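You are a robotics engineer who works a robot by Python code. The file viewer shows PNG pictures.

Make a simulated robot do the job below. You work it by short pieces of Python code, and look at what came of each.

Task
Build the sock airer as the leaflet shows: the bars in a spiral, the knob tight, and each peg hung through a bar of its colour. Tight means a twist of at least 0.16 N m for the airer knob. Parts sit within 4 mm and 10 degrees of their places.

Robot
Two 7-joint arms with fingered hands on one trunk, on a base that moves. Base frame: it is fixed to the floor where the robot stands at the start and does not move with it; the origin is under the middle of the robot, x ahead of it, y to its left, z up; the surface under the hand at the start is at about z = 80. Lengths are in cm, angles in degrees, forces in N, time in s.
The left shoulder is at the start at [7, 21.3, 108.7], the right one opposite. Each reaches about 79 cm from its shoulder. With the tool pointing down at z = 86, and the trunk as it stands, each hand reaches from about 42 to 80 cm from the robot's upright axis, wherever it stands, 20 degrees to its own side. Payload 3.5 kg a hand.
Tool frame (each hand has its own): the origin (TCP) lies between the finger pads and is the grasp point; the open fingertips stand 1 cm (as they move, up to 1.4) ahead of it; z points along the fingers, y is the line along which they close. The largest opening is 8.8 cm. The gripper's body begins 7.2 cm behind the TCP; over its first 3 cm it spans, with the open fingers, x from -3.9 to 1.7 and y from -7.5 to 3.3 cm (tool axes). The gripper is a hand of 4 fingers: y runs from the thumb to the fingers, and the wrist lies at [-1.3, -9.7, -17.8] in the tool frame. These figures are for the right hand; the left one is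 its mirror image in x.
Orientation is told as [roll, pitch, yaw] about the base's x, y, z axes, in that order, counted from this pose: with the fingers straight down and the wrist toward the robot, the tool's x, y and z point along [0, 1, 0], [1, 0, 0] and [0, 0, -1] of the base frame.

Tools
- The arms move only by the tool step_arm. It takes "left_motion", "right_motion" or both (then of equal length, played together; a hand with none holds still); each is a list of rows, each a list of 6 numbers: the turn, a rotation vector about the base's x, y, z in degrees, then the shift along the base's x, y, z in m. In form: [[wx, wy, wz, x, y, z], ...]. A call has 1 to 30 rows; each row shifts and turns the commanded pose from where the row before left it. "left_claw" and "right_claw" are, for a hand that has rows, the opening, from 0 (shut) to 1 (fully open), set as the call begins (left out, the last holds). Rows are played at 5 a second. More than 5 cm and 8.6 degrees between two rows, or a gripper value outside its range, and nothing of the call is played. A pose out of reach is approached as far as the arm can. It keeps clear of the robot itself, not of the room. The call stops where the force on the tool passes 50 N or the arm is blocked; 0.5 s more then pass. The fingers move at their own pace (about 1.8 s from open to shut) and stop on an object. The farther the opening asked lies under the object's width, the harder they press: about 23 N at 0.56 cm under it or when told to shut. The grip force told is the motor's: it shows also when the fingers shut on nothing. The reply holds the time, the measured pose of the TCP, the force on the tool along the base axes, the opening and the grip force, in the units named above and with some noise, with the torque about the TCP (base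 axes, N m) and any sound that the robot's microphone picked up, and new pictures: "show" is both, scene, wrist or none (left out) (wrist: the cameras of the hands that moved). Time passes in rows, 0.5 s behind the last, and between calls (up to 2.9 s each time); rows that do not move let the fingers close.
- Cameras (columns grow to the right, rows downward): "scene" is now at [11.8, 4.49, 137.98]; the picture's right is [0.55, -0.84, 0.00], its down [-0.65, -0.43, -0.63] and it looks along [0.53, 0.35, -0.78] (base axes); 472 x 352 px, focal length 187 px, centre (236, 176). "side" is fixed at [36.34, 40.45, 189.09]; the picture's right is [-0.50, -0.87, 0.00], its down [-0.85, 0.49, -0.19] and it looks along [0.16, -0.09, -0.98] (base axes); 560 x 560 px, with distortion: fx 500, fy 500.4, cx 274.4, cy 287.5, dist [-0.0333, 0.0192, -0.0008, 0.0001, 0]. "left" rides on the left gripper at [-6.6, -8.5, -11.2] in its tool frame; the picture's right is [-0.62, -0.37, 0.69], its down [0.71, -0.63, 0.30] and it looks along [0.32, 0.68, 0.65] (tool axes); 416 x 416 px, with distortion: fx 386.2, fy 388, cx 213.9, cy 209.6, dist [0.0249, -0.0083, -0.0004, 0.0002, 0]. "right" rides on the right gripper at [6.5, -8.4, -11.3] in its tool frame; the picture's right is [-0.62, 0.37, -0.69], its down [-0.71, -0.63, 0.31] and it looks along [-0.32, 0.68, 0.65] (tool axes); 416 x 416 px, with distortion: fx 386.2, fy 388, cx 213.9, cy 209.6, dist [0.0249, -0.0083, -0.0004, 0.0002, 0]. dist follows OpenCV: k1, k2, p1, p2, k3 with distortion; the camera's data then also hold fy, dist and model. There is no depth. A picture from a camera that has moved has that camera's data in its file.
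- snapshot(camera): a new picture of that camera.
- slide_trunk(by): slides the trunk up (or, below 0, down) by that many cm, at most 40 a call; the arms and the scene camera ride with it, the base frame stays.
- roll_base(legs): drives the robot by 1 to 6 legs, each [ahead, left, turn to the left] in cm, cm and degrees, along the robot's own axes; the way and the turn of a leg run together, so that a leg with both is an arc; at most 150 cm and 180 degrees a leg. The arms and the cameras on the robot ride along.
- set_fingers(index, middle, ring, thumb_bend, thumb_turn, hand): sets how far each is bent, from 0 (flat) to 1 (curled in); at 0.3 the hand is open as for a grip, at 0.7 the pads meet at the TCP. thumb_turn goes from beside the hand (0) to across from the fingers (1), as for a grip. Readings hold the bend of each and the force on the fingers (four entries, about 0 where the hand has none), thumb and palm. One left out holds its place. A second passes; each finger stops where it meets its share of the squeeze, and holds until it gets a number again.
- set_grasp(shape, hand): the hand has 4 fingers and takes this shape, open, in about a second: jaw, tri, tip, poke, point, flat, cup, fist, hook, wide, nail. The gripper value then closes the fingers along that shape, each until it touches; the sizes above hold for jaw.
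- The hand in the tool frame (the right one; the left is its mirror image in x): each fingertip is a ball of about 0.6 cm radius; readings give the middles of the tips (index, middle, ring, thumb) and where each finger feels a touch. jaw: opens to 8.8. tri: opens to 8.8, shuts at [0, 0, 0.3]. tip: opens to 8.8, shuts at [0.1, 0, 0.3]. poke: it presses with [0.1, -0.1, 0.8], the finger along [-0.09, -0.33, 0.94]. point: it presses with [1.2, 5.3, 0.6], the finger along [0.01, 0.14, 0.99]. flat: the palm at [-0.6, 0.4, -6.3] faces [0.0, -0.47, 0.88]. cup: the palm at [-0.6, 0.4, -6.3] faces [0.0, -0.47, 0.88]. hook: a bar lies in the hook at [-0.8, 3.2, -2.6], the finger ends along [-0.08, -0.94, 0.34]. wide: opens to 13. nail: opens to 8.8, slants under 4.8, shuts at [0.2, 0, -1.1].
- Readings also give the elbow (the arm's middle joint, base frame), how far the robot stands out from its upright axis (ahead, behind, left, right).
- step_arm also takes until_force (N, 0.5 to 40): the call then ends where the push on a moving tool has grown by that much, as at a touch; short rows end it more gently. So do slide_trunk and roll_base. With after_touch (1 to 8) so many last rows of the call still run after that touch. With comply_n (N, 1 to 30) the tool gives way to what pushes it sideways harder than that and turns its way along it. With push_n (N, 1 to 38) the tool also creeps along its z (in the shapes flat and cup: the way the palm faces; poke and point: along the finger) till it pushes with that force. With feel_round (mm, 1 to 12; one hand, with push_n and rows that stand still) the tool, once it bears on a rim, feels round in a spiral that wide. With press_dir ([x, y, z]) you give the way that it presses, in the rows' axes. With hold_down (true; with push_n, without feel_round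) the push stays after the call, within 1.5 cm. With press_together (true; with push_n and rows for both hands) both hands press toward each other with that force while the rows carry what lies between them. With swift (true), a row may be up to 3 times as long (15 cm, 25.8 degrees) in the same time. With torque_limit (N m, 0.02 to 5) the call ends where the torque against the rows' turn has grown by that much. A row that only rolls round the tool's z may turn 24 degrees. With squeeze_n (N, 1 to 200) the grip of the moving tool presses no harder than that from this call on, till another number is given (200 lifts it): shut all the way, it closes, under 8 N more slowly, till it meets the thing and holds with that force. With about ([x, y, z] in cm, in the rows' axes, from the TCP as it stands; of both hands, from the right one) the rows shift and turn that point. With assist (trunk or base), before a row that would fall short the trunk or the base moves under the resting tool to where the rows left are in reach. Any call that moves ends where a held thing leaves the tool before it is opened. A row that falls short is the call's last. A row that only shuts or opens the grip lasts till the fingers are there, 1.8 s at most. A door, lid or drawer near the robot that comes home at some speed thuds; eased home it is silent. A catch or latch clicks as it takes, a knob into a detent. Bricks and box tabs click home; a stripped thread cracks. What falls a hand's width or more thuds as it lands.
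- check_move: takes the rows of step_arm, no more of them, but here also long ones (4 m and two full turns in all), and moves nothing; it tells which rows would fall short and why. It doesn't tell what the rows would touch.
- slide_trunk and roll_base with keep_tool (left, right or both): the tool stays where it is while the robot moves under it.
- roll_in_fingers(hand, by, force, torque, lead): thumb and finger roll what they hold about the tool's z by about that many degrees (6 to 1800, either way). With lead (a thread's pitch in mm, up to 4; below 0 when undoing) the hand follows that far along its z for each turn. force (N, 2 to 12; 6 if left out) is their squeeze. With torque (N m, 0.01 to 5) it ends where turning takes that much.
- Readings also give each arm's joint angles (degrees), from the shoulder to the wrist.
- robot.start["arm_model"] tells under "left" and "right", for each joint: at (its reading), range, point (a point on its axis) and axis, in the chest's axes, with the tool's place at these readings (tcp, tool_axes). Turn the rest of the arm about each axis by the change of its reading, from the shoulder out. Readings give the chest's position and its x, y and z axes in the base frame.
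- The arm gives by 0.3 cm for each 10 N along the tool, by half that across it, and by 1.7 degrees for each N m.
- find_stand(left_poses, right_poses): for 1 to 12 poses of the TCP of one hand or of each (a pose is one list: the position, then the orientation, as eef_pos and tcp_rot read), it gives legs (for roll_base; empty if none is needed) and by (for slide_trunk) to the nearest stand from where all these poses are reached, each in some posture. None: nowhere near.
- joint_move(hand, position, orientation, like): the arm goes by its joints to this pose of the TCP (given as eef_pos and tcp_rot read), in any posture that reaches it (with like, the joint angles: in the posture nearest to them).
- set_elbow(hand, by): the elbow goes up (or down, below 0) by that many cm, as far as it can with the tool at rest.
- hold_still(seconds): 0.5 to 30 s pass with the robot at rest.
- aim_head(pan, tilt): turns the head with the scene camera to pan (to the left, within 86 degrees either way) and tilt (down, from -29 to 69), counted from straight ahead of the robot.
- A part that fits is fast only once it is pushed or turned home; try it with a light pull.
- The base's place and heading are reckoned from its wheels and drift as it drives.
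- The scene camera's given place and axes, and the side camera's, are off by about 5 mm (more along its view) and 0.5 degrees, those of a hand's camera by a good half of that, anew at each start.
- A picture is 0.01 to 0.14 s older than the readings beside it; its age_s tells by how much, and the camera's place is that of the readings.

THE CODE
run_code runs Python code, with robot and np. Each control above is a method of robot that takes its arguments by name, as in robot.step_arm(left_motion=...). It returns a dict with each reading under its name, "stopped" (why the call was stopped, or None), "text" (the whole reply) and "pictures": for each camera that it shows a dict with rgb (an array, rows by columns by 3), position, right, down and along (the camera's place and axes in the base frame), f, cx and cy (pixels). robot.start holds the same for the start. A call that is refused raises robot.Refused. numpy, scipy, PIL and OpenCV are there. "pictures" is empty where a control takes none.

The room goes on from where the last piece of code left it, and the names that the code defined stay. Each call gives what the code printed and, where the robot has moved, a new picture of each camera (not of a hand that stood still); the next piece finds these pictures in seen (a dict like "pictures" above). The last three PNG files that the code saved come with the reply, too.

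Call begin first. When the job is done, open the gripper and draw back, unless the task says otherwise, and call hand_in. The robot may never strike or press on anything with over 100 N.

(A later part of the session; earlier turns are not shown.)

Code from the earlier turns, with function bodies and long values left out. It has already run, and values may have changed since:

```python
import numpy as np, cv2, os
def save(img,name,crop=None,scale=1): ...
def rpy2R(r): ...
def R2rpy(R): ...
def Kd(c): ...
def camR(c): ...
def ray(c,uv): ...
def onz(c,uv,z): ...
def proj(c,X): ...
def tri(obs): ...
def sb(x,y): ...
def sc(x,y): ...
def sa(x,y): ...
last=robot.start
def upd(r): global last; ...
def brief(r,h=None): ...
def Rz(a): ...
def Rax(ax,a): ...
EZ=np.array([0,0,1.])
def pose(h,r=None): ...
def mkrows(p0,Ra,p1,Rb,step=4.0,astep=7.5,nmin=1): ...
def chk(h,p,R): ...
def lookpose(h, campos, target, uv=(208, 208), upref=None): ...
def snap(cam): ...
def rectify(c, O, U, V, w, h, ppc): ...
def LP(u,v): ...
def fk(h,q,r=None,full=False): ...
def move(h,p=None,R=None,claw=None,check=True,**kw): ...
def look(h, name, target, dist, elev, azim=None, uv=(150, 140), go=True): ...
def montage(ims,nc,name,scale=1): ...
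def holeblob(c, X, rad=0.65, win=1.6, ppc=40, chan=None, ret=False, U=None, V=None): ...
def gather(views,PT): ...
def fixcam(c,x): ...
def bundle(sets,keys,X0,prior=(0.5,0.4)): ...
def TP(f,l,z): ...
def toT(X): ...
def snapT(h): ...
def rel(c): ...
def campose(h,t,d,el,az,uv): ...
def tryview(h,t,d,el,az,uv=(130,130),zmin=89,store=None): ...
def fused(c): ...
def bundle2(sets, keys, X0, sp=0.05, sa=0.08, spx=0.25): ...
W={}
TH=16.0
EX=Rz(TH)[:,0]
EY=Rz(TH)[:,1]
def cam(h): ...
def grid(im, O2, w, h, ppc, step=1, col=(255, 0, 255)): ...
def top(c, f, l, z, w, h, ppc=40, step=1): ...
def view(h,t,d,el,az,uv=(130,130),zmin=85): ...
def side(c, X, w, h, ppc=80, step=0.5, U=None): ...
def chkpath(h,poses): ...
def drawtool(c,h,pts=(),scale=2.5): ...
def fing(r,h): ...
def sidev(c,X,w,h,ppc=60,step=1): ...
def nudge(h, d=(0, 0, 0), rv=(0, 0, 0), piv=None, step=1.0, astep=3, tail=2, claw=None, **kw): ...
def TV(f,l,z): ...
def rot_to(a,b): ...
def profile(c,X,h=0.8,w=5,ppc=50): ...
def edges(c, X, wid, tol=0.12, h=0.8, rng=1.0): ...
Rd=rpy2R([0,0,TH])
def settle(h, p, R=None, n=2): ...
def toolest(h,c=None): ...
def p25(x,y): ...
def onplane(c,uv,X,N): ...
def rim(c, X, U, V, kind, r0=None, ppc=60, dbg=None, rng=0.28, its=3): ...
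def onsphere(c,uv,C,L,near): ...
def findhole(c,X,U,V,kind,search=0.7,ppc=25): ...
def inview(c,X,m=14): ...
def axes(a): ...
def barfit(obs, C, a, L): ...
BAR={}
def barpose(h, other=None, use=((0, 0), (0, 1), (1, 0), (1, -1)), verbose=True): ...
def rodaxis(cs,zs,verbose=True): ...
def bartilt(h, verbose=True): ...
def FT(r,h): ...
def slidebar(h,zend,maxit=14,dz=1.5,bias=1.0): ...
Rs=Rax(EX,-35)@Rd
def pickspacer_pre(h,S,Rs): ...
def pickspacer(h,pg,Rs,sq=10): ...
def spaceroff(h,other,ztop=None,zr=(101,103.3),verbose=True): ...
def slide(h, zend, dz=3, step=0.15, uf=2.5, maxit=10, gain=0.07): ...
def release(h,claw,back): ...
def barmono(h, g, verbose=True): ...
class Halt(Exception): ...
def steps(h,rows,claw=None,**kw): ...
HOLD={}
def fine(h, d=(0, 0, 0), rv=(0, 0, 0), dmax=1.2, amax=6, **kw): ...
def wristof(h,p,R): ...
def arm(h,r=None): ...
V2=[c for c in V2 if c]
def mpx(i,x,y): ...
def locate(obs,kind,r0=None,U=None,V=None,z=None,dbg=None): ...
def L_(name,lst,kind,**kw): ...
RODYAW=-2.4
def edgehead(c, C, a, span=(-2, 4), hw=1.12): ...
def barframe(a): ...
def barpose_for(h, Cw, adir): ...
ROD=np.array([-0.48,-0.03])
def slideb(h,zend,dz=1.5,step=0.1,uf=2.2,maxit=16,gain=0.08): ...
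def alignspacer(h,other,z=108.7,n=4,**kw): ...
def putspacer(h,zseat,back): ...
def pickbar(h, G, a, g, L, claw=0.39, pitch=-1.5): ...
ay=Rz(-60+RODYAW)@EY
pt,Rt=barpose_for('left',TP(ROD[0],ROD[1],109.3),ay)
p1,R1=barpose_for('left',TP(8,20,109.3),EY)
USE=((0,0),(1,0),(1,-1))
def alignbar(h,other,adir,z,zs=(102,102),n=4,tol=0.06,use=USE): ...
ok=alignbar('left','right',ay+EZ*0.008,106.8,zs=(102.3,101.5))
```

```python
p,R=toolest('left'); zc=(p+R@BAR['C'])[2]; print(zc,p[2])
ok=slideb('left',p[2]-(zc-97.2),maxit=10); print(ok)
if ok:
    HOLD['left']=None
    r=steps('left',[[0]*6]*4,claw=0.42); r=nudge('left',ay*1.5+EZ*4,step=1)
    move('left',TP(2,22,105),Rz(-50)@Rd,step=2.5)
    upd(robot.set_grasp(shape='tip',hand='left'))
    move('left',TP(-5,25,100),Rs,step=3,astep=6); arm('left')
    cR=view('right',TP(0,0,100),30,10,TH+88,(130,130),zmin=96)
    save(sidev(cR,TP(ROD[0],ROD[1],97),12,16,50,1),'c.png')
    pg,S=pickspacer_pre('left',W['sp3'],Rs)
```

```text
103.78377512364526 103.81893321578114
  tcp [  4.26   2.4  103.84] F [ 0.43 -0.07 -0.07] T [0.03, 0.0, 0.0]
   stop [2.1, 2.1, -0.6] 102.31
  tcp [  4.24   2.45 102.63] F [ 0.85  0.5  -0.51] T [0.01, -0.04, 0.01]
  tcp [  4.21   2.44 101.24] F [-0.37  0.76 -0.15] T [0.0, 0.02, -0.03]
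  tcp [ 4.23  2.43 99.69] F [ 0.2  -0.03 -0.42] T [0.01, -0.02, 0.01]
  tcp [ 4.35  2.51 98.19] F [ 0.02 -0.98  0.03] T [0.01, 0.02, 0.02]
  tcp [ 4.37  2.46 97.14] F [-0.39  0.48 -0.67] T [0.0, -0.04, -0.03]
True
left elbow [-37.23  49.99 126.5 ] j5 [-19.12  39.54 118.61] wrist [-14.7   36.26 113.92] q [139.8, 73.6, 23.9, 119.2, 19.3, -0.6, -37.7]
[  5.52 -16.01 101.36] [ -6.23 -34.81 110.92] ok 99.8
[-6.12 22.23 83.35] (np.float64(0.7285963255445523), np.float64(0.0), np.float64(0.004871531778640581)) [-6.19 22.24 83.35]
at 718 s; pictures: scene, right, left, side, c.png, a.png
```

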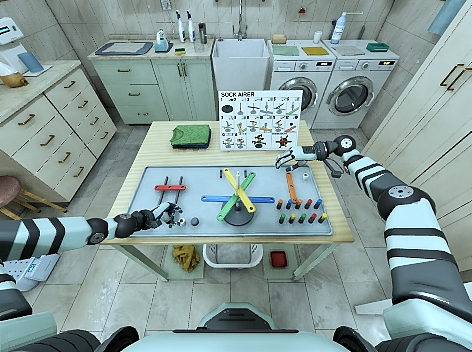

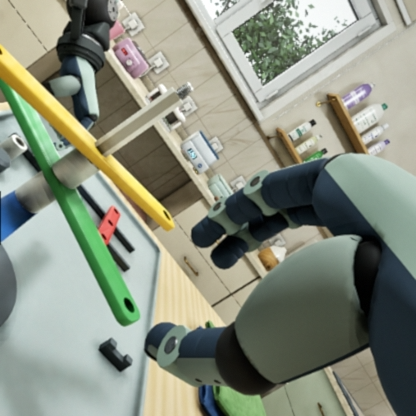

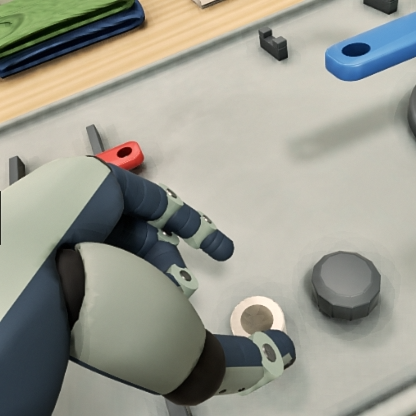

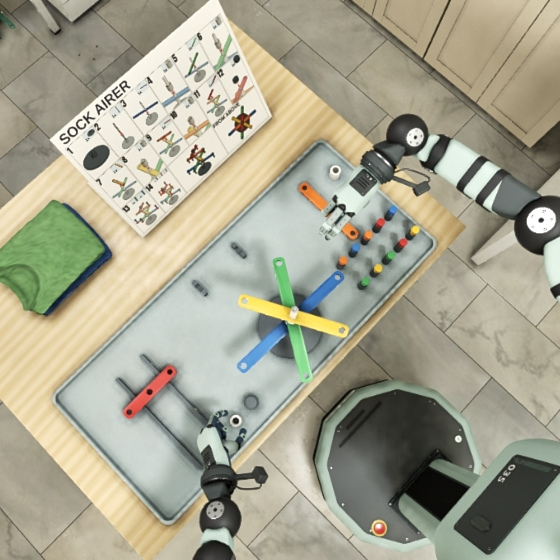

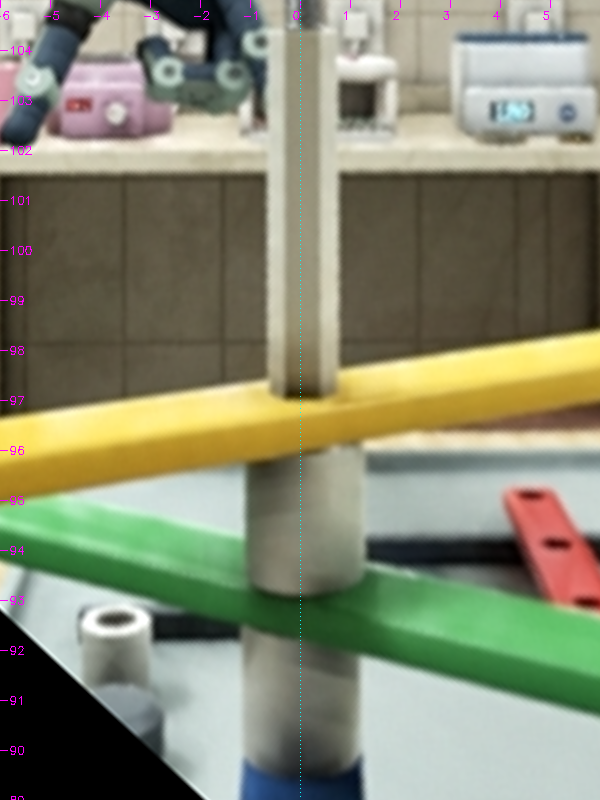

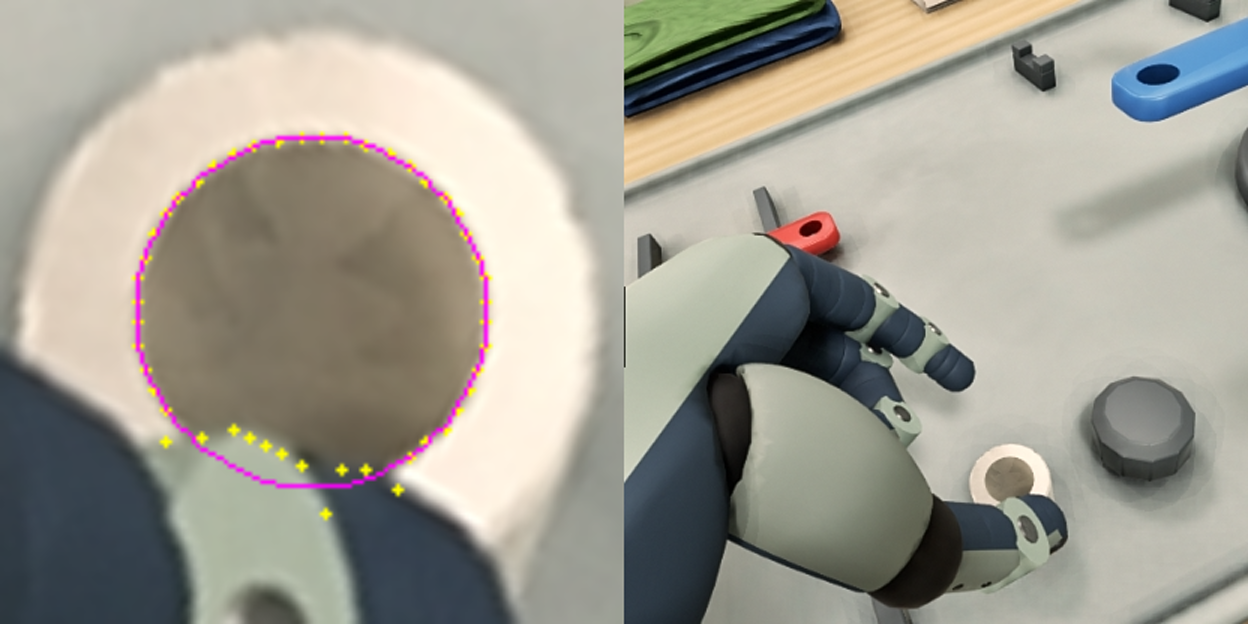

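```python
KNV=cam('left')
pickspacer('left',pg,Rs); assert 1.6<last['left_finger_gap']<2.5; HOLD['left']=1.4
move('left',TP(-5,23,109),Rs,step=3)
pt=TP(ROD[0]-0.05,ROD[1],106.5+1.65)-Rs@[0,0,0.28]
r=move('left',pt,Rs,step=2.5,tail=2)
cR=view('right',TP(ROD[0],ROD[1],105.5),25,8,TH+88,(130,130),zmin=95)
ok=alignspacer('left','right'); print(ok)
if ok:
    putspacer('left',97.15,TV(0,4,3))
    move('left',TP(-2,24,104),Rd)
    save(sidev(cam('right'),TP(ROD[0],ROD[1],100),10,12,50,1),'c.png')
```

```text
[-6.08 22.24 82.39] [-6.19 22.4  82.43]
tips [[0.0, 1.38, 0.19], [0.69, -0.29, -4.61], [2.06, -0.53, -5.08], [0.02, -1.61, 0.12]] ff [3.9, 0.1, 0.1, 0.0, 3.7, 0.0] gap 1.9 gf 4.5 {'left_touch': [[0.05, 1.08, 0.2], None, None, [0.15, -1.33, 0.07]]}
[-0.16  0.1  -0.05]
tips [[-0.15, 1.5, 0.35], [0.65, -0.12, -4.69], [2.08, -0.52, -5.22], [-0.06, -1.66, 0.32]] ff [3.5, 0.1, 0.1, 0.0, 3.3, 0.1] gap 1.82 gf 5.0 {'left_touch': [[-0.01, 1.08, 0.27], None, None, [0.03, -1.12, 0.05]]}
[-0.44  0.47 -0.05]
[  5.21 -11.13 105.6 ] [ -6.42 -36.81 111.01] ok 104.0
top z 109.16 H [-0.33 -0.13  1.28 19.11] O [-0.03 -0.1   0.01  2.48  2.34  1.44 17.04 24.49 32.99] off [-0.06  0.22]
top z 108.68 H [-0.13 -0.12  1.26 21.07] O [ 0.01 -0.05  0.01  2.48  2.44  1.44 18.42 16.21 33.14] off [-0.03  0.01]
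True
  tcp [ -0.48  -0.29 104.79] F [-0.26  0.27 -0.23]
  tcp [ -0.41  -0.22 101.67] F [-0.13 -0.45  0.05]
  tcp [-0.41 -0.14 99.17] F [-0.5  -1.01  0.4 ]
seat 98.88 99.02096850443779 False
at 760 s; pictures: scene, right, left, side, a.png, b.png, c.png
```

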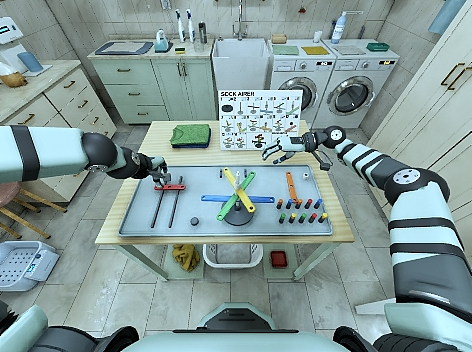

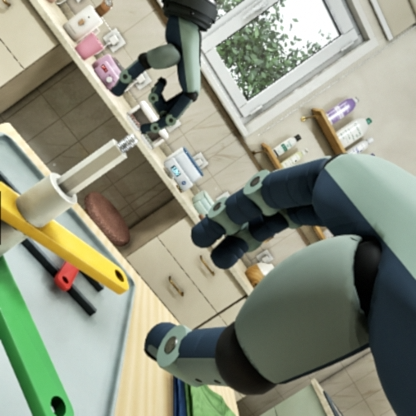

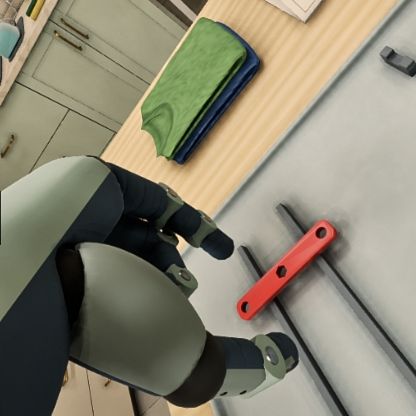

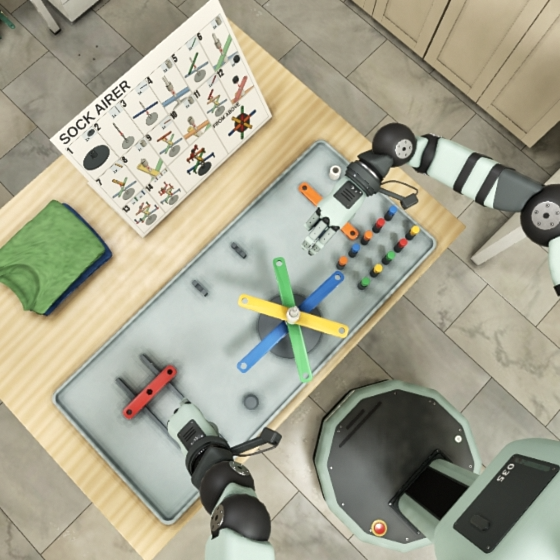

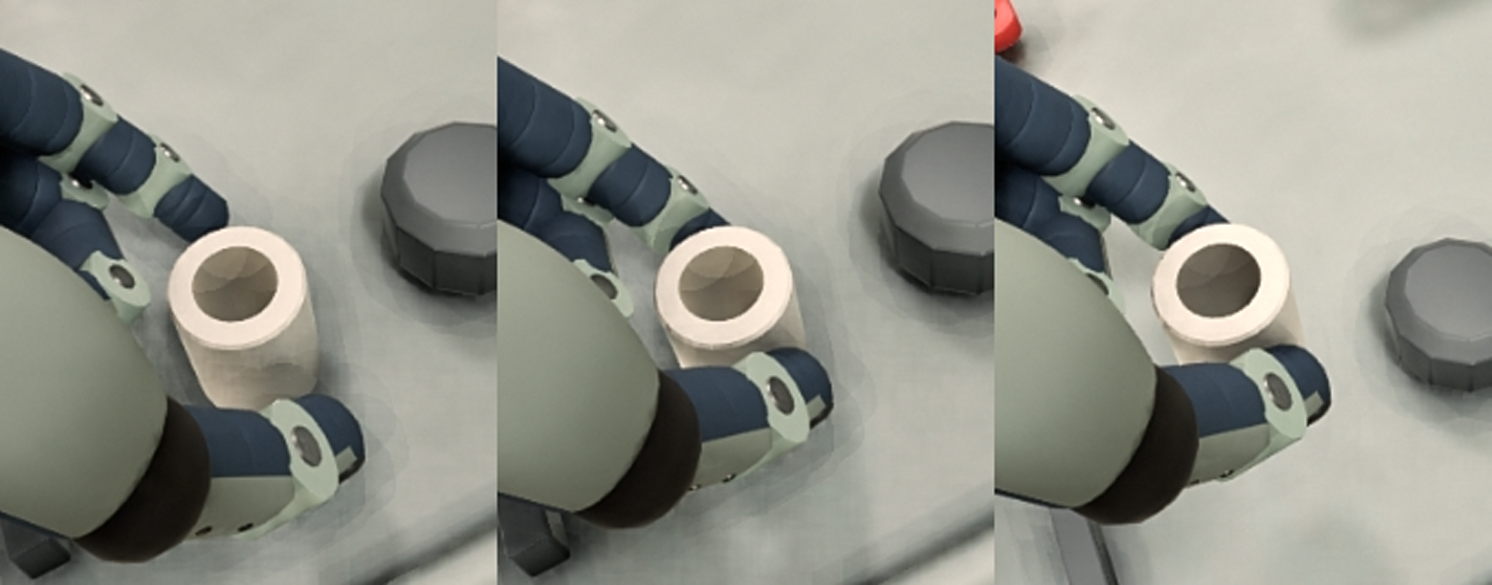

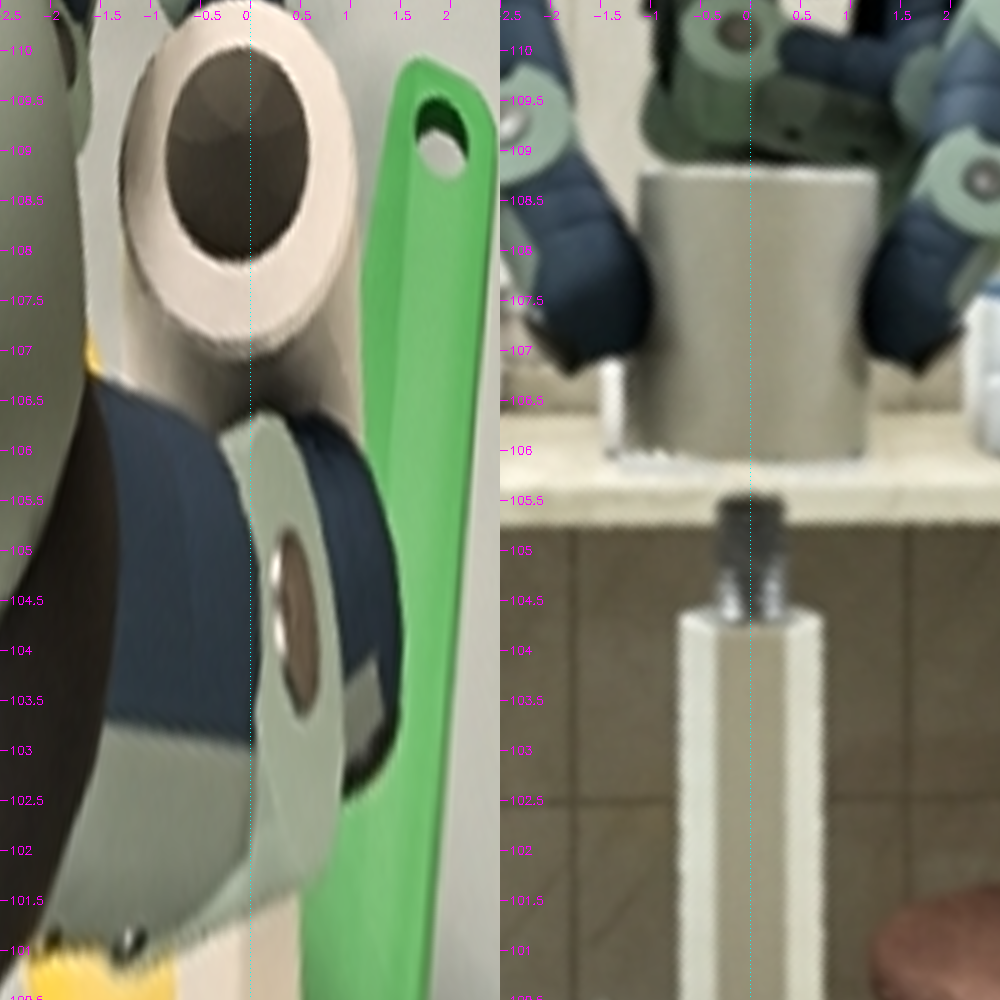

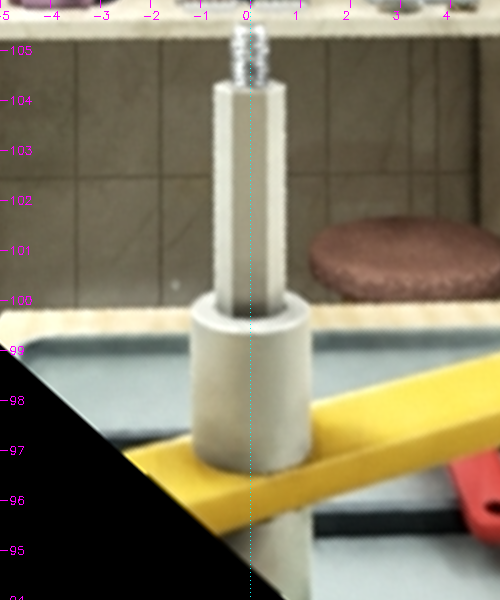

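```python
cS=snap('side'); cC=snap('scene')
save(cC['rgb'],'a.png',(150,200,472,352),4); save(cS['rgb'],'b.png',(330,150,560,420),4)
montage([top(c,19,-31,81.5,20,16,36,1) for c in (V2[0],V2[4])],2,'c.png')
for c in (V2[0],V2[4],cC): print(toT(c['position']))
```

```text
[ -0.73 -17.15 113.63]
[-15.84 -26.04 111.16]
[-39.34   0.82 150.37]
at 760 s; pictures: a.png, b.png, c.png
```

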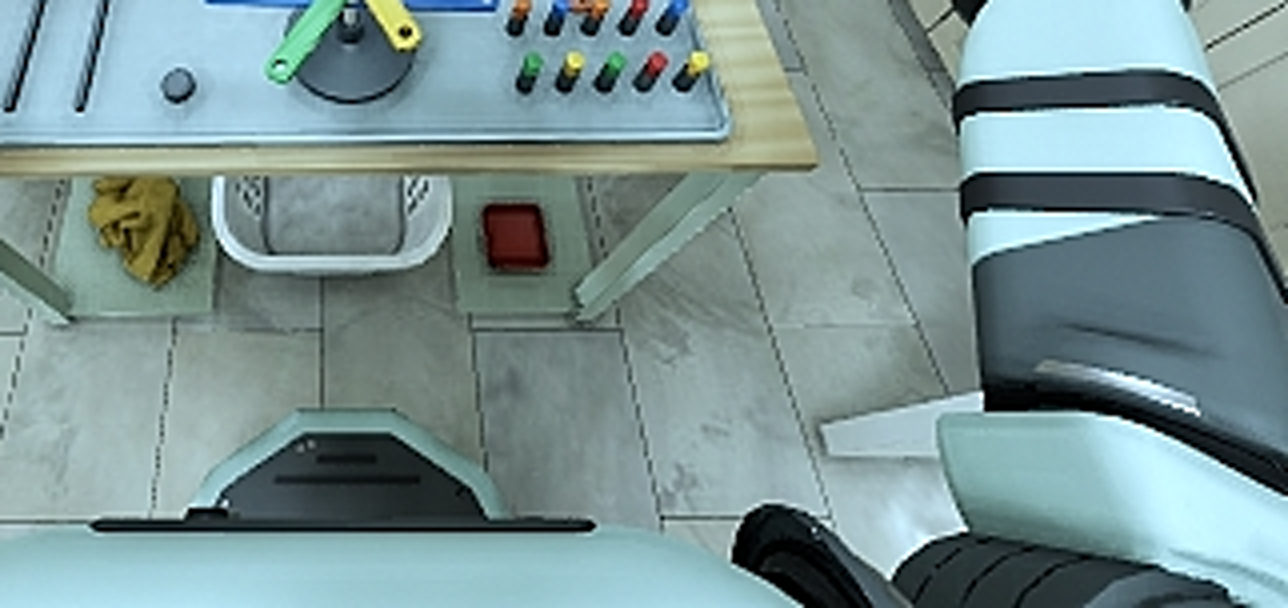

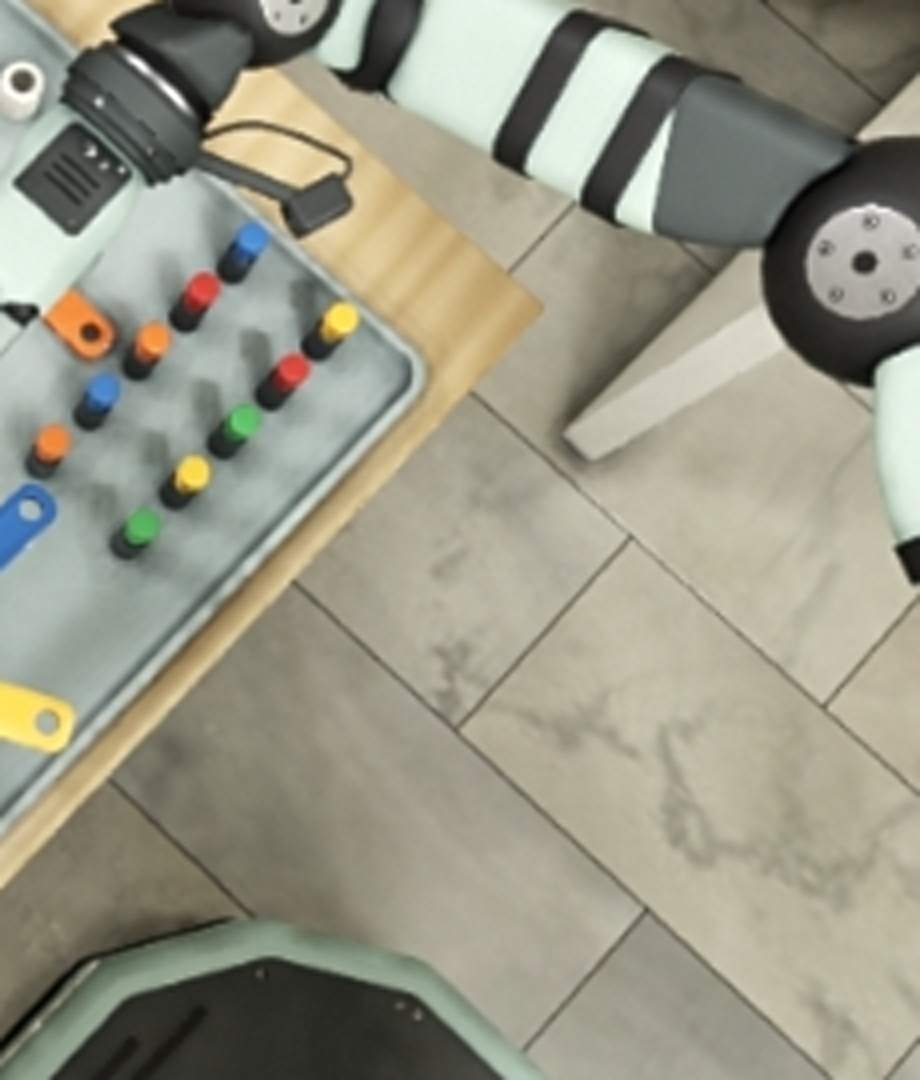

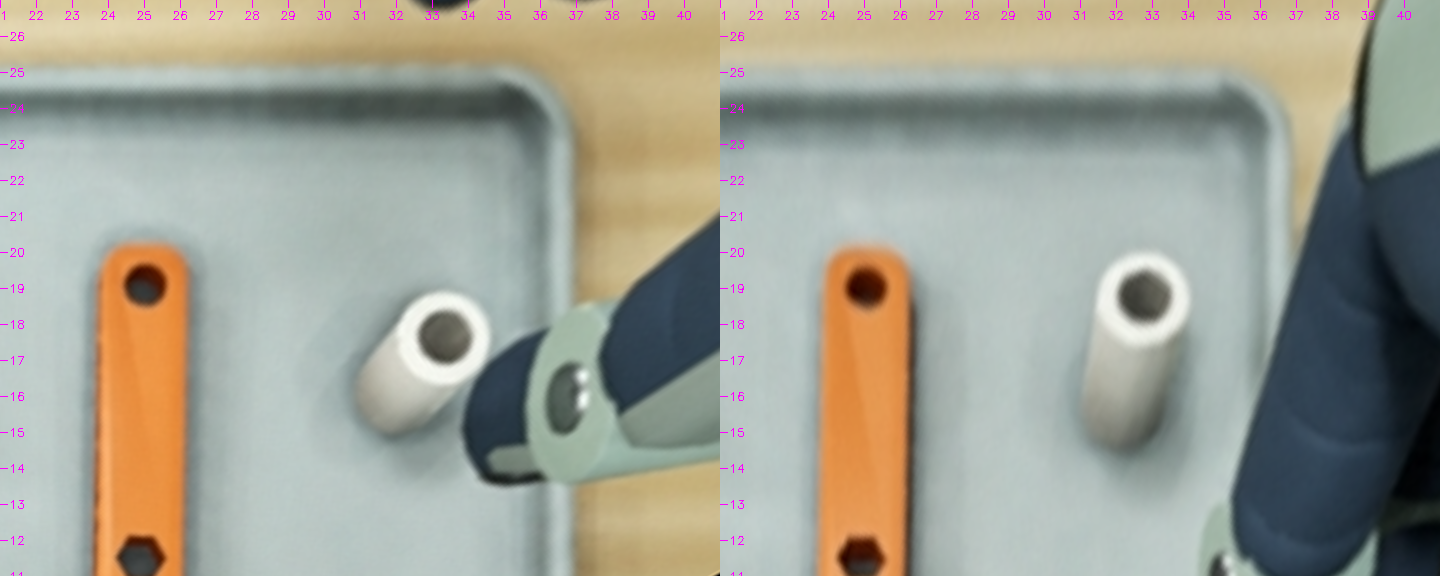

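```python
move('left',TP(-6,38,112),Rd); 
move('right',TP(3,-24,112)); move('right',TP(4,-24,113),Rz(80)@Rd); arm('right')
r=upd(robot.roll_base(legs=[[7,-6,0]])); print(r['stopped'],r['robot x, y, heading'])
r=upd(robot.slide_trunk(by=-12)); arm('right'); arm('left'); print(toT(r['right_eef_pos']),toT(r['left_eef_pos']))
ao=Rz(-1.2)@EX; G=TP(11.6,-24.9,81.4)
Rq=Rax(-ao,-1.0)@Rz(88.8)@Rd; pg=G+ao*4.6; pg[2]=81.65
print(chkpath('right',[(pg+EZ*5,Rq),(pg,Rq),(pg+EZ*1.3,Rq),(pg+EZ*1.3,Rd),(TP(9.5,-33,83),Rd)]))
```

```text
right elbow [-24.54 -33.8  136.68] j5 [ -3.15 -37.17 131.19] wrist [  3.38 -34.08 130.74] q [132.6, 27.0, 8.0, 64.3, -34.7, -66.5, -62.6]
None [3.63, 13.45, 15.2]
right elbow [-17.67 -39.95 124.73] j5 [  3.72 -43.46 119.3 ] wrist [ 10.23 -40.33 118.9 ] q [132.7, 26.9, 7.6, 64.1, -35.5, -66.4, -62.1]
left elbow [-33.57  41.89 122.11] j5 [-13.51  32.12 123.32] wrist [ -8.85  32.61 117.81] q [170.5, 64.4, 22.8, 114.9, 59.3, -4.8, -48.6]
[ 11.19 -30.21 101.16] [ 1.1  31.7  99.82]
every row is in reach
right fingertips at the last pose, as now bent (base frame): [[66.5, 3.3, 82.5], [67.0, 2.0, 82.5], [64.4, -0.2, 87.4], [62.0, 1.3, 82.6]]
at 769 s; pictures: scene, right, left, side
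```

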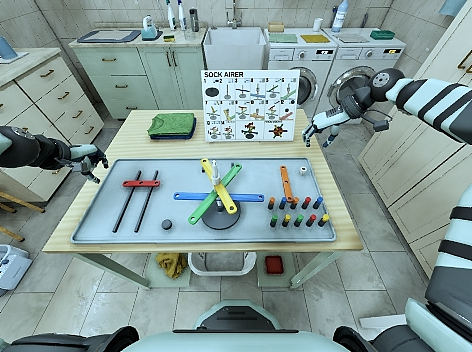

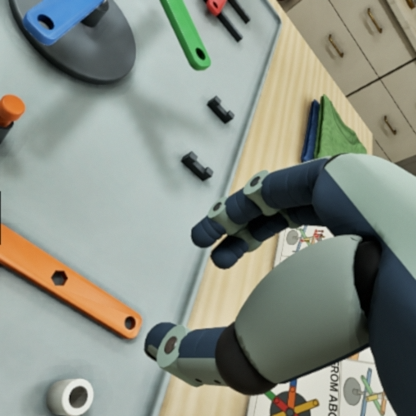

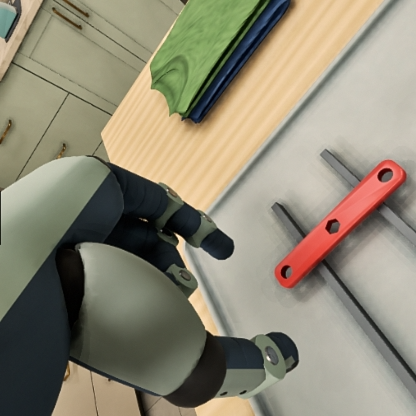

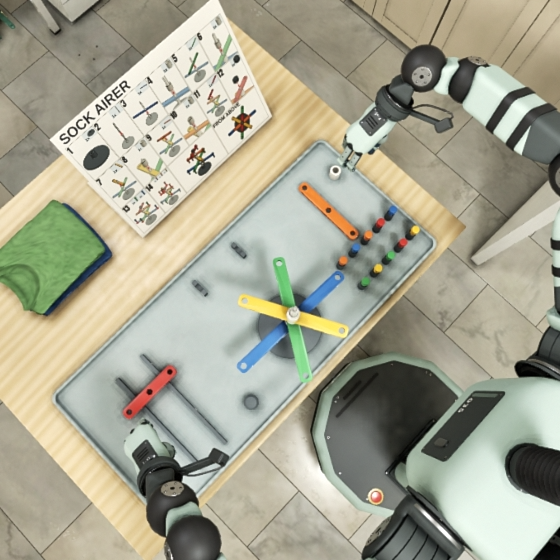

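```python
move('right',pg+EZ*10,Rq,claw=0.39,step=2.5); move('right',pg+EZ*4,Rq,step=1.5,until_force=3,tail=2); arm('right')
c=cam('right'); U,V=axes(ao); X=findhole(c,G,U,V,'hex',0.7); dbg=[]; o=rim(c,X,U,V,'hex',dbg=dbg); eh=edgehead(c,o[0],ao,(-3,3)); print(toT(o[0]),np.round(o[1:],3),np.round(eh,3))
save(top(c,11,-25,81.4,14,22,40,1),'a.png')
```

```text
right elbow [-10.56 -35.58 110.94] j5 [ 10.55 -38.19 104.14] wrist [ 17.03 -35.07 103.36] q [99.5, 19.4, 22.6, 37.0, -33.3, -68.8, -72.0]
[ 11.76 -25.28  81.4 ] [ 0.61 -0.21  0.  ] [ 0.01 -1.14  0.  ]
at 774 s; pictures: scene, right, side, a.png
```

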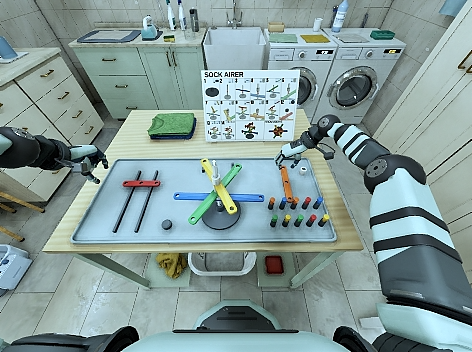

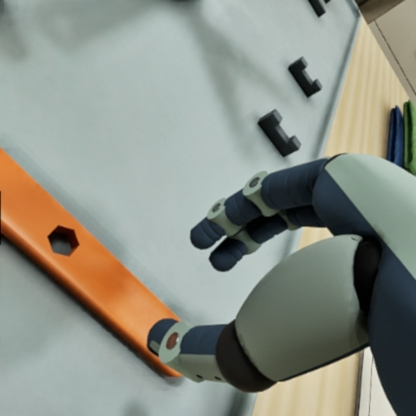

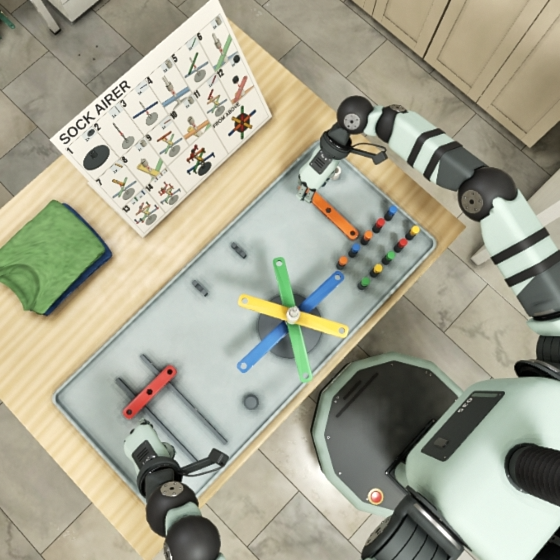

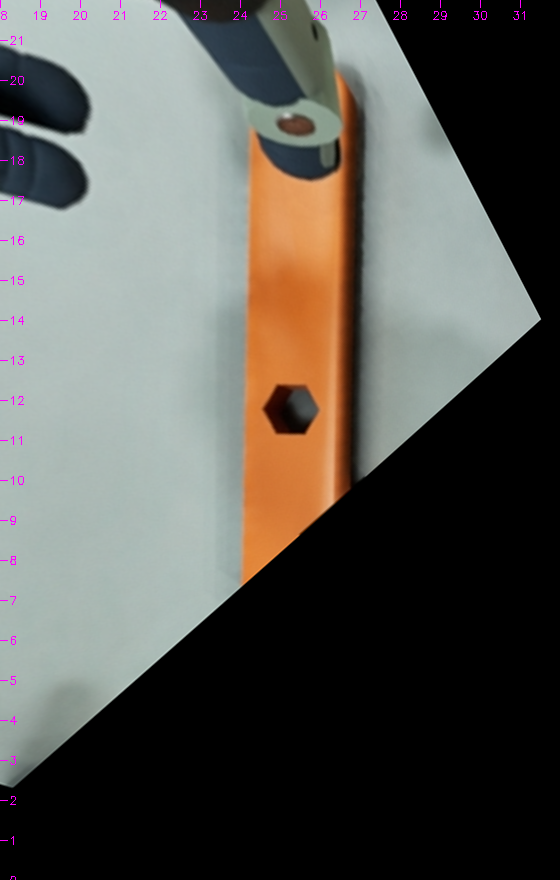

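```python
assert o[3]<0.01
G=o[0]; pg=G+ao*4.6; pg[2]=81.65
move('right',pg+EZ*1.0,Rq,step=0.8,until_force=3,tail=2); settle('right',pg+EZ*1.0,Rq)
r=nudge('right',-EZ*1.3,step=0.08,until_force=2.5,tail=0); print(toT(toolest('right')[0]),bool(r['stopped']))
r=steps('right',[[0]*6]*8,claw=0,squeeze_n=12,push_n=3); fing(r,'right'); HOLD['right']=1.3
Lend=G-ao*8.7-EZ*0.8
r=nudge('right',ao*0.6,np.cross(ao,EZ)*5.0,piv=Lend,astep=0.6); fing(r,'right'); print(toT(toolest('right')[0]))
for k in range(3):
    r=nudge('right',(0,0,0),EZ*(-88.8/3),astep=3,until_force=3,tail=1); print(r['right_finger_gap'],toT(r['right_eef_pos']),r['stopped'])
    if r['stopped']: break
arm('right'); cS=snap('side'); save(cS['rgb'],'a.png',(240,130,440,330),4)
```

```text
[ 16.32 -25.41  81.62] True
tips [[0.76, 1.48, 0.33], [-0.82, 1.54, 0.26], [-2.03, -0.38, -5.53], [-0.01, -1.62, 0.26]] ff [5.3, 4.9, 0.0, 0.0, 14.0, 0.0] gap 1.99 gf 12.8 {'right_touch': [[0.7, 0.99, 0.29], [-0.79, 1.06, 0.31], None, [0.07, -1.54, 0.4]]}
tips [[0.82, 1.46, 0.29], [-0.68, 1.56, 0.26], [-2.03, -0.38, -5.53], [-0.01, -1.62, 0.26]] ff [6.2, 4.7, 0.1, 0.0, 11.0, 0.0] gap 1.94 gf 11.9 {'right_touch': [[0.79, 1.08, 0.31], [-0.62, 1.05, 0.29], None, [0.03, -1.3, 0.13]]}
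[ 16.75 -25.45  82.61]
1.95 [ 16.68 -25.4   82.64] None
1.92 [ 16.74 -25.14  82.65] None
1.92 [ 16.72 -25.26  82.69] None
right elbow [-12.41 -29.41 122.35] j5 [  2.47 -24.55 106.42] wrist [  6.44 -24.97 100.38] q [122.5, 6.5, 14.1, 88.7, 17.1, 5.3, -9.8]
at 794 s; pictures: scene, right, side, a.png
```

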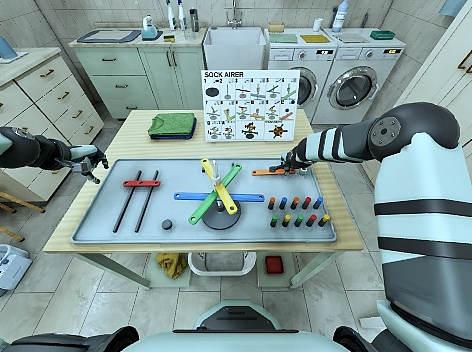

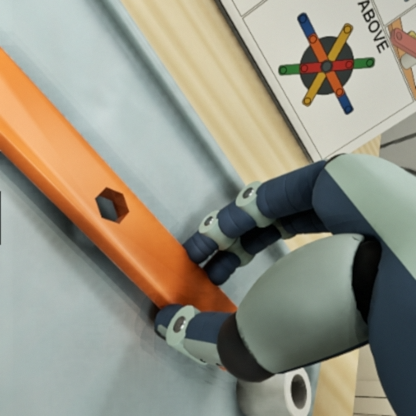

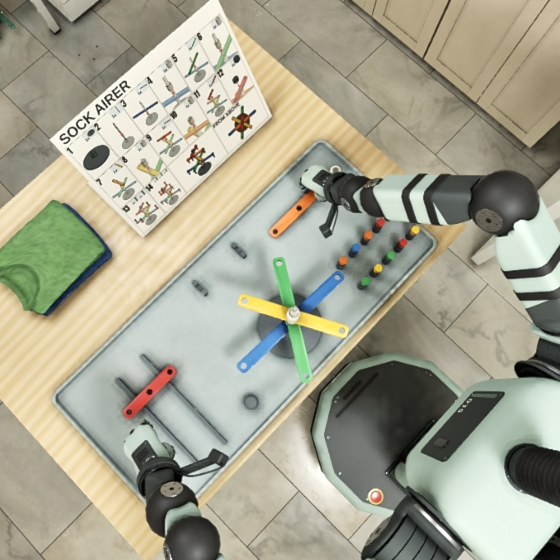

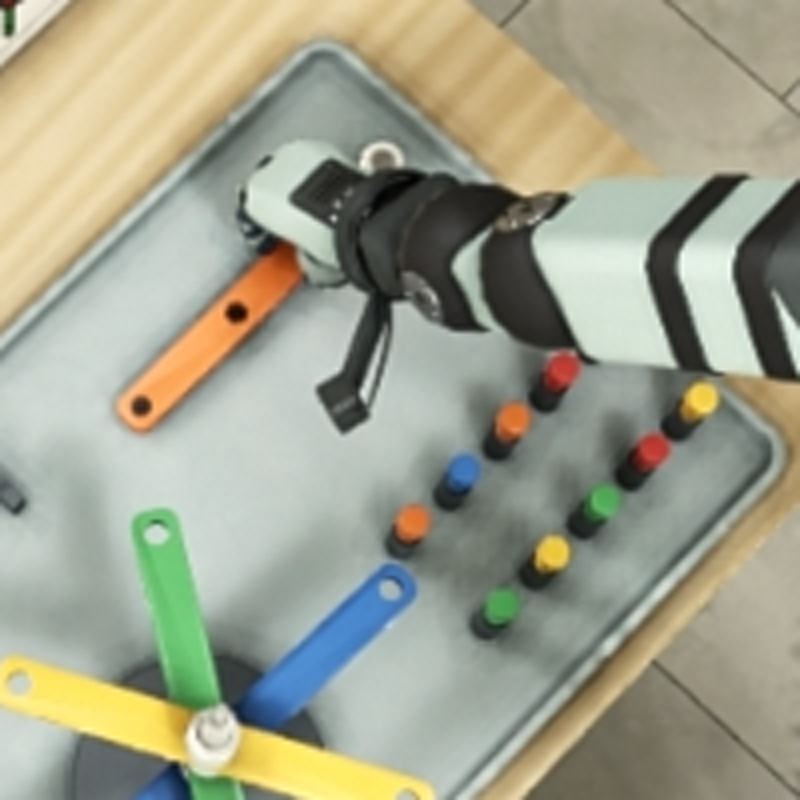

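```python
r=nudge('right',TV(-6.5,0,0),step=0.4,until_force=3); print(r['stopped'],toT(r['right_eef_pos']))
assert not r['stopped']
r=nudge('right',TV(0,-8.6,0),step=0.4,until_force=3); print(r['stopped'],toT(r['right_eef_pos']))
assert not r['stopped']
p,R=toolest('right'); Lend=p+EY*13.3; Lend[2]=80.6
r=nudge('right',(0,0,0),-np.cross(-EY,EZ)*1.6,piv=Lend,astep=0.25,until_force=2); print(r['stopped'],toT(toolest('right')[0]),FT(r,'right'))
HOLD['right']=None
r=steps('right',[[0]*6]*3,claw=0.39); r=nudge('right',TV(0,0,3),step=0.7)
c=cam('right'); a=-EY*np.cos(np.radians(3.4))+EZ*np.sin(np.radians(3.4)); U,V=axes(a); G=p+EY*4.6; G[2]=81.4+8.7*np.tan(np.radians(3.4))
X=findhole(c,G,U,V,'hex',0.9); o=rim(c,X,U,V,'hex'); eh=edgehead(c,o[0],a,(-4,1)); print(toT(G),toT(o[0]),np.round(o[1:],3),np.round(eh,3))
```

```text
None [ 10.17 -25.43  82.59]
None [ 10.11 -34.07  82.67]
stopped in row 8 (right hand): the force on the tool changed by as much as was asked; the commanded pose now lies on the row's line, as far along as the tool got [ 10.26 -34.15  82.44] [-0.19 -1.4   1.5 ]
[ 10.21 -29.54  81.92] [ 10.35 -29.44  81.91] [ 0.62 -1.2   0.  ] [-1.54 -1.14  0.01]
at 808 s; pictures: scene, right, side
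```

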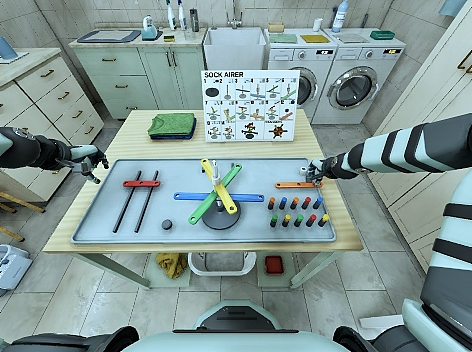

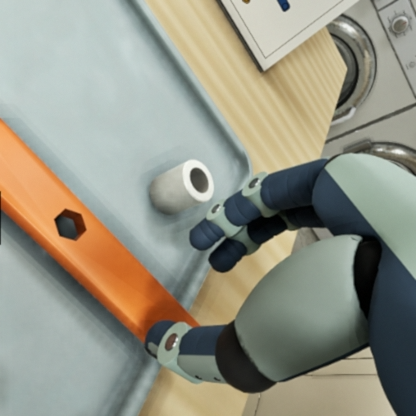

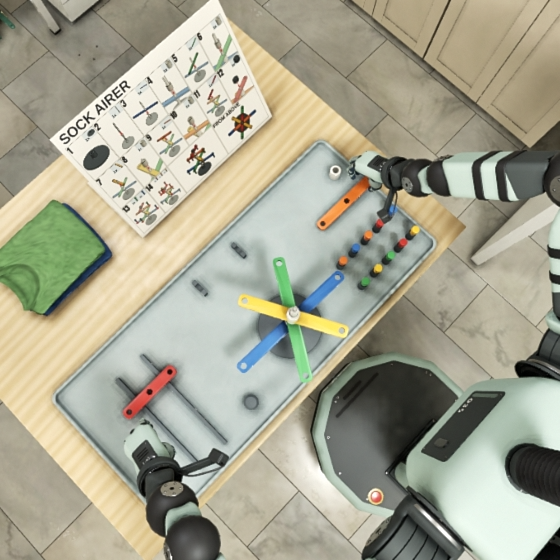

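```python
C,a=pickbar('right',o[0],Rz(eh[0])@a,4.0,7.6); HOLD['right']=0.9
```

```text
right elbow [-16.85 -36.54 126.48] j5 [ -3.33 -33.6  108.94] wrist [ -0.01 -33.58 102.52] q [134.4, 19.7, 5.1, 106.4, 10.2, 11.6, -18.3]
hole [ 10.2  -29.52  81.92] [0.62 0.01 0.  ] [ 0.   -1.14  0.  ]
bar top in tool [-0.08 -0.03 -0.17] None
tips [[0.54, 1.36, 0.32], [-0.62, 1.57, 0.3], [-2.11, -0.44, -5.46], [-0.04, -1.61, 0.19]] ff [11.0, 10.0, 0.1, 0.0, 20.9, 0.0] gap 1.69 gf 23.0 {'right_touch': [[0.57, 1.08, 0.24], [-0.7, 1.12, 0.24], None, [-0.04, -1.32, 0.18]]}
C [ 10.07 -29.5   82.02] tilt 1.19 head -179.68 [0.62 0.93 0.01] in tool [ 3.98 -0.16 -0.25]
C [ 10.06 -29.46  83.79] tilt 3.63 head -179.44 [ 0.62 -0.37  0.01] in tool [ 4.02 -0.19 -0.08]
tips [[0.85, 1.46, 0.29], [-0.63, 1.57, 0.21], [-2.12, -0.32, -5.5], [0.09, -1.59, 0.2]] ff [11.0, 9.9, 0.0, 0.0, 20.9, 0.0] gap 1.67 gf 23.1 {'right_touch': [[0.88, 1.08, 0.38], [-0.56, 1.04, 0.19], None, [0.06, -1.28, 0.23]]}
C [ 10.06 -29.37  83.78] tilt 3.41 head -179.34 [ 0.62 -0.12  0.01] in tool [ 4.1  -0.19 -0.1 ]
at 821 s; pictures: scene, right, side
```

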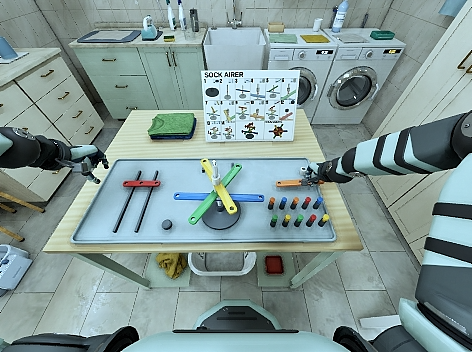

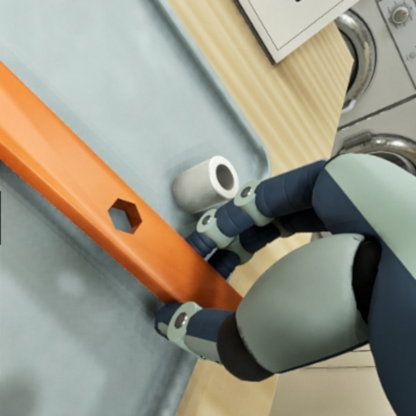

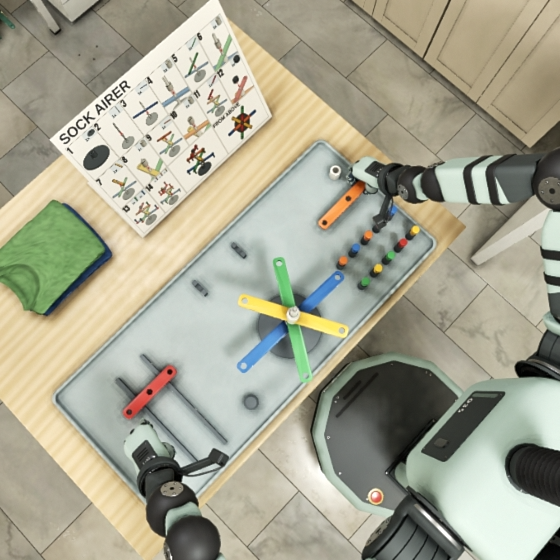

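```python
r=nudge('right',EZ*3,step=1); r=upd(robot.slide_trunk(by=16)); print(r['stopped'],r['right_finger_gap'],toT(r['right_eef_pos']),toT(r['left_eef_pos']))
ROD=np.array([-0.33,-0.3]); ao=Rz(RODYAW)@(-EY)
pt,Rt=barpose_for('right',TP(ROD[0],ROD[1],109.0),ao); print(toT(pt),R2rpy(Rt))
p1,R1=barpose_for('right',TP(6,-24,109.0),-EY)
t=chkpath('right',[(p1,R1),(pt,Rt),(pt-EZ*9,Rt)]); print(t); assert 'every row' in t
move('right',p1,R1,step=2,astep=3); move('right',pt,Rt,step=1.5,astep=4,tail=2); C,a=barmono('right',4.0); arm('right'); fing(last,'right')
move('left',TP(-3,26,115),Rz(-30)@Rd); arm('left')
cL=view('left',TP(0,2,107),32,30,TH-62,(130,130),zmin=111)
C,a=barpose('right','left',use=USE); montage(BAR['dbg'],4,'a.png',2)
montage([sidev(c,TP(ROD[0],ROD[1],103.5),5,10,80,.5) for c in BAR['cs']],2,'b.png')
```

```text
None 1.66 [ 10.21 -33.5  103.  ] [  1.26  31.69 115.73]
[ -0.45  -4.4  108.91] [-0.14 -1.17 11.57]
every row is in reach
right fingertips at the last pose, as now bent (base frame): [[47.9, 27.9, 99.6], [48.3, 26.3, 99.6], [46.7, 24.7, 105.4], [45.1, 26.7, 99.7]]
C [ -0.3   -0.59 108.86] tilt -0.20 head -183.93 [ 0.62 -0.    0.01] in tool [ 4.   -0.08 -0.13]
right elbow [-22.04 -18.75 148.21] j5 [-15.4   -4.75 132.12] wrist [-10.81  -5.04 126.53] q [148.3, -11.3, 48.4, 116.5, 43.5, -1.4, 33.1]
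tips [[0.66, 1.36, 0.34], [-0.89, 1.39, 0.32], [-2.12, -0.32, -5.5], [-0.03, -1.59, 0.12]] ff [12.6, 9.5, 0.0, 0.0, 22.1, 0.1] gap 1.68 gf 23.2 {'right_touch': [[0.69, 1.12, 0.32], [-0.93, 1.15, 0.29], None, [-0.03, -1.25, 0.25]]}
left elbow [-33.71  44.62 131.82] j5 [-15.84  32.74 138.07] wrist [-10.95  31.83 132.81] q [161.5, 78.5, 42.4, 121.7, 66.0, -13.9, -72.6]
[ -2.31  19.   114.57] [  3.95 -13.55 -53.23] ok 113.7
t 835.3 C [ -0.62  -0.51 109.01] tilt 1.81 head -181.19 n 3 e 0.59 in tool [ 4.02 -0.45 -0.28] [-1.    0.06 -0.02]
at 835 s; pictures: scene, right, left, side, a.png, b.png
```

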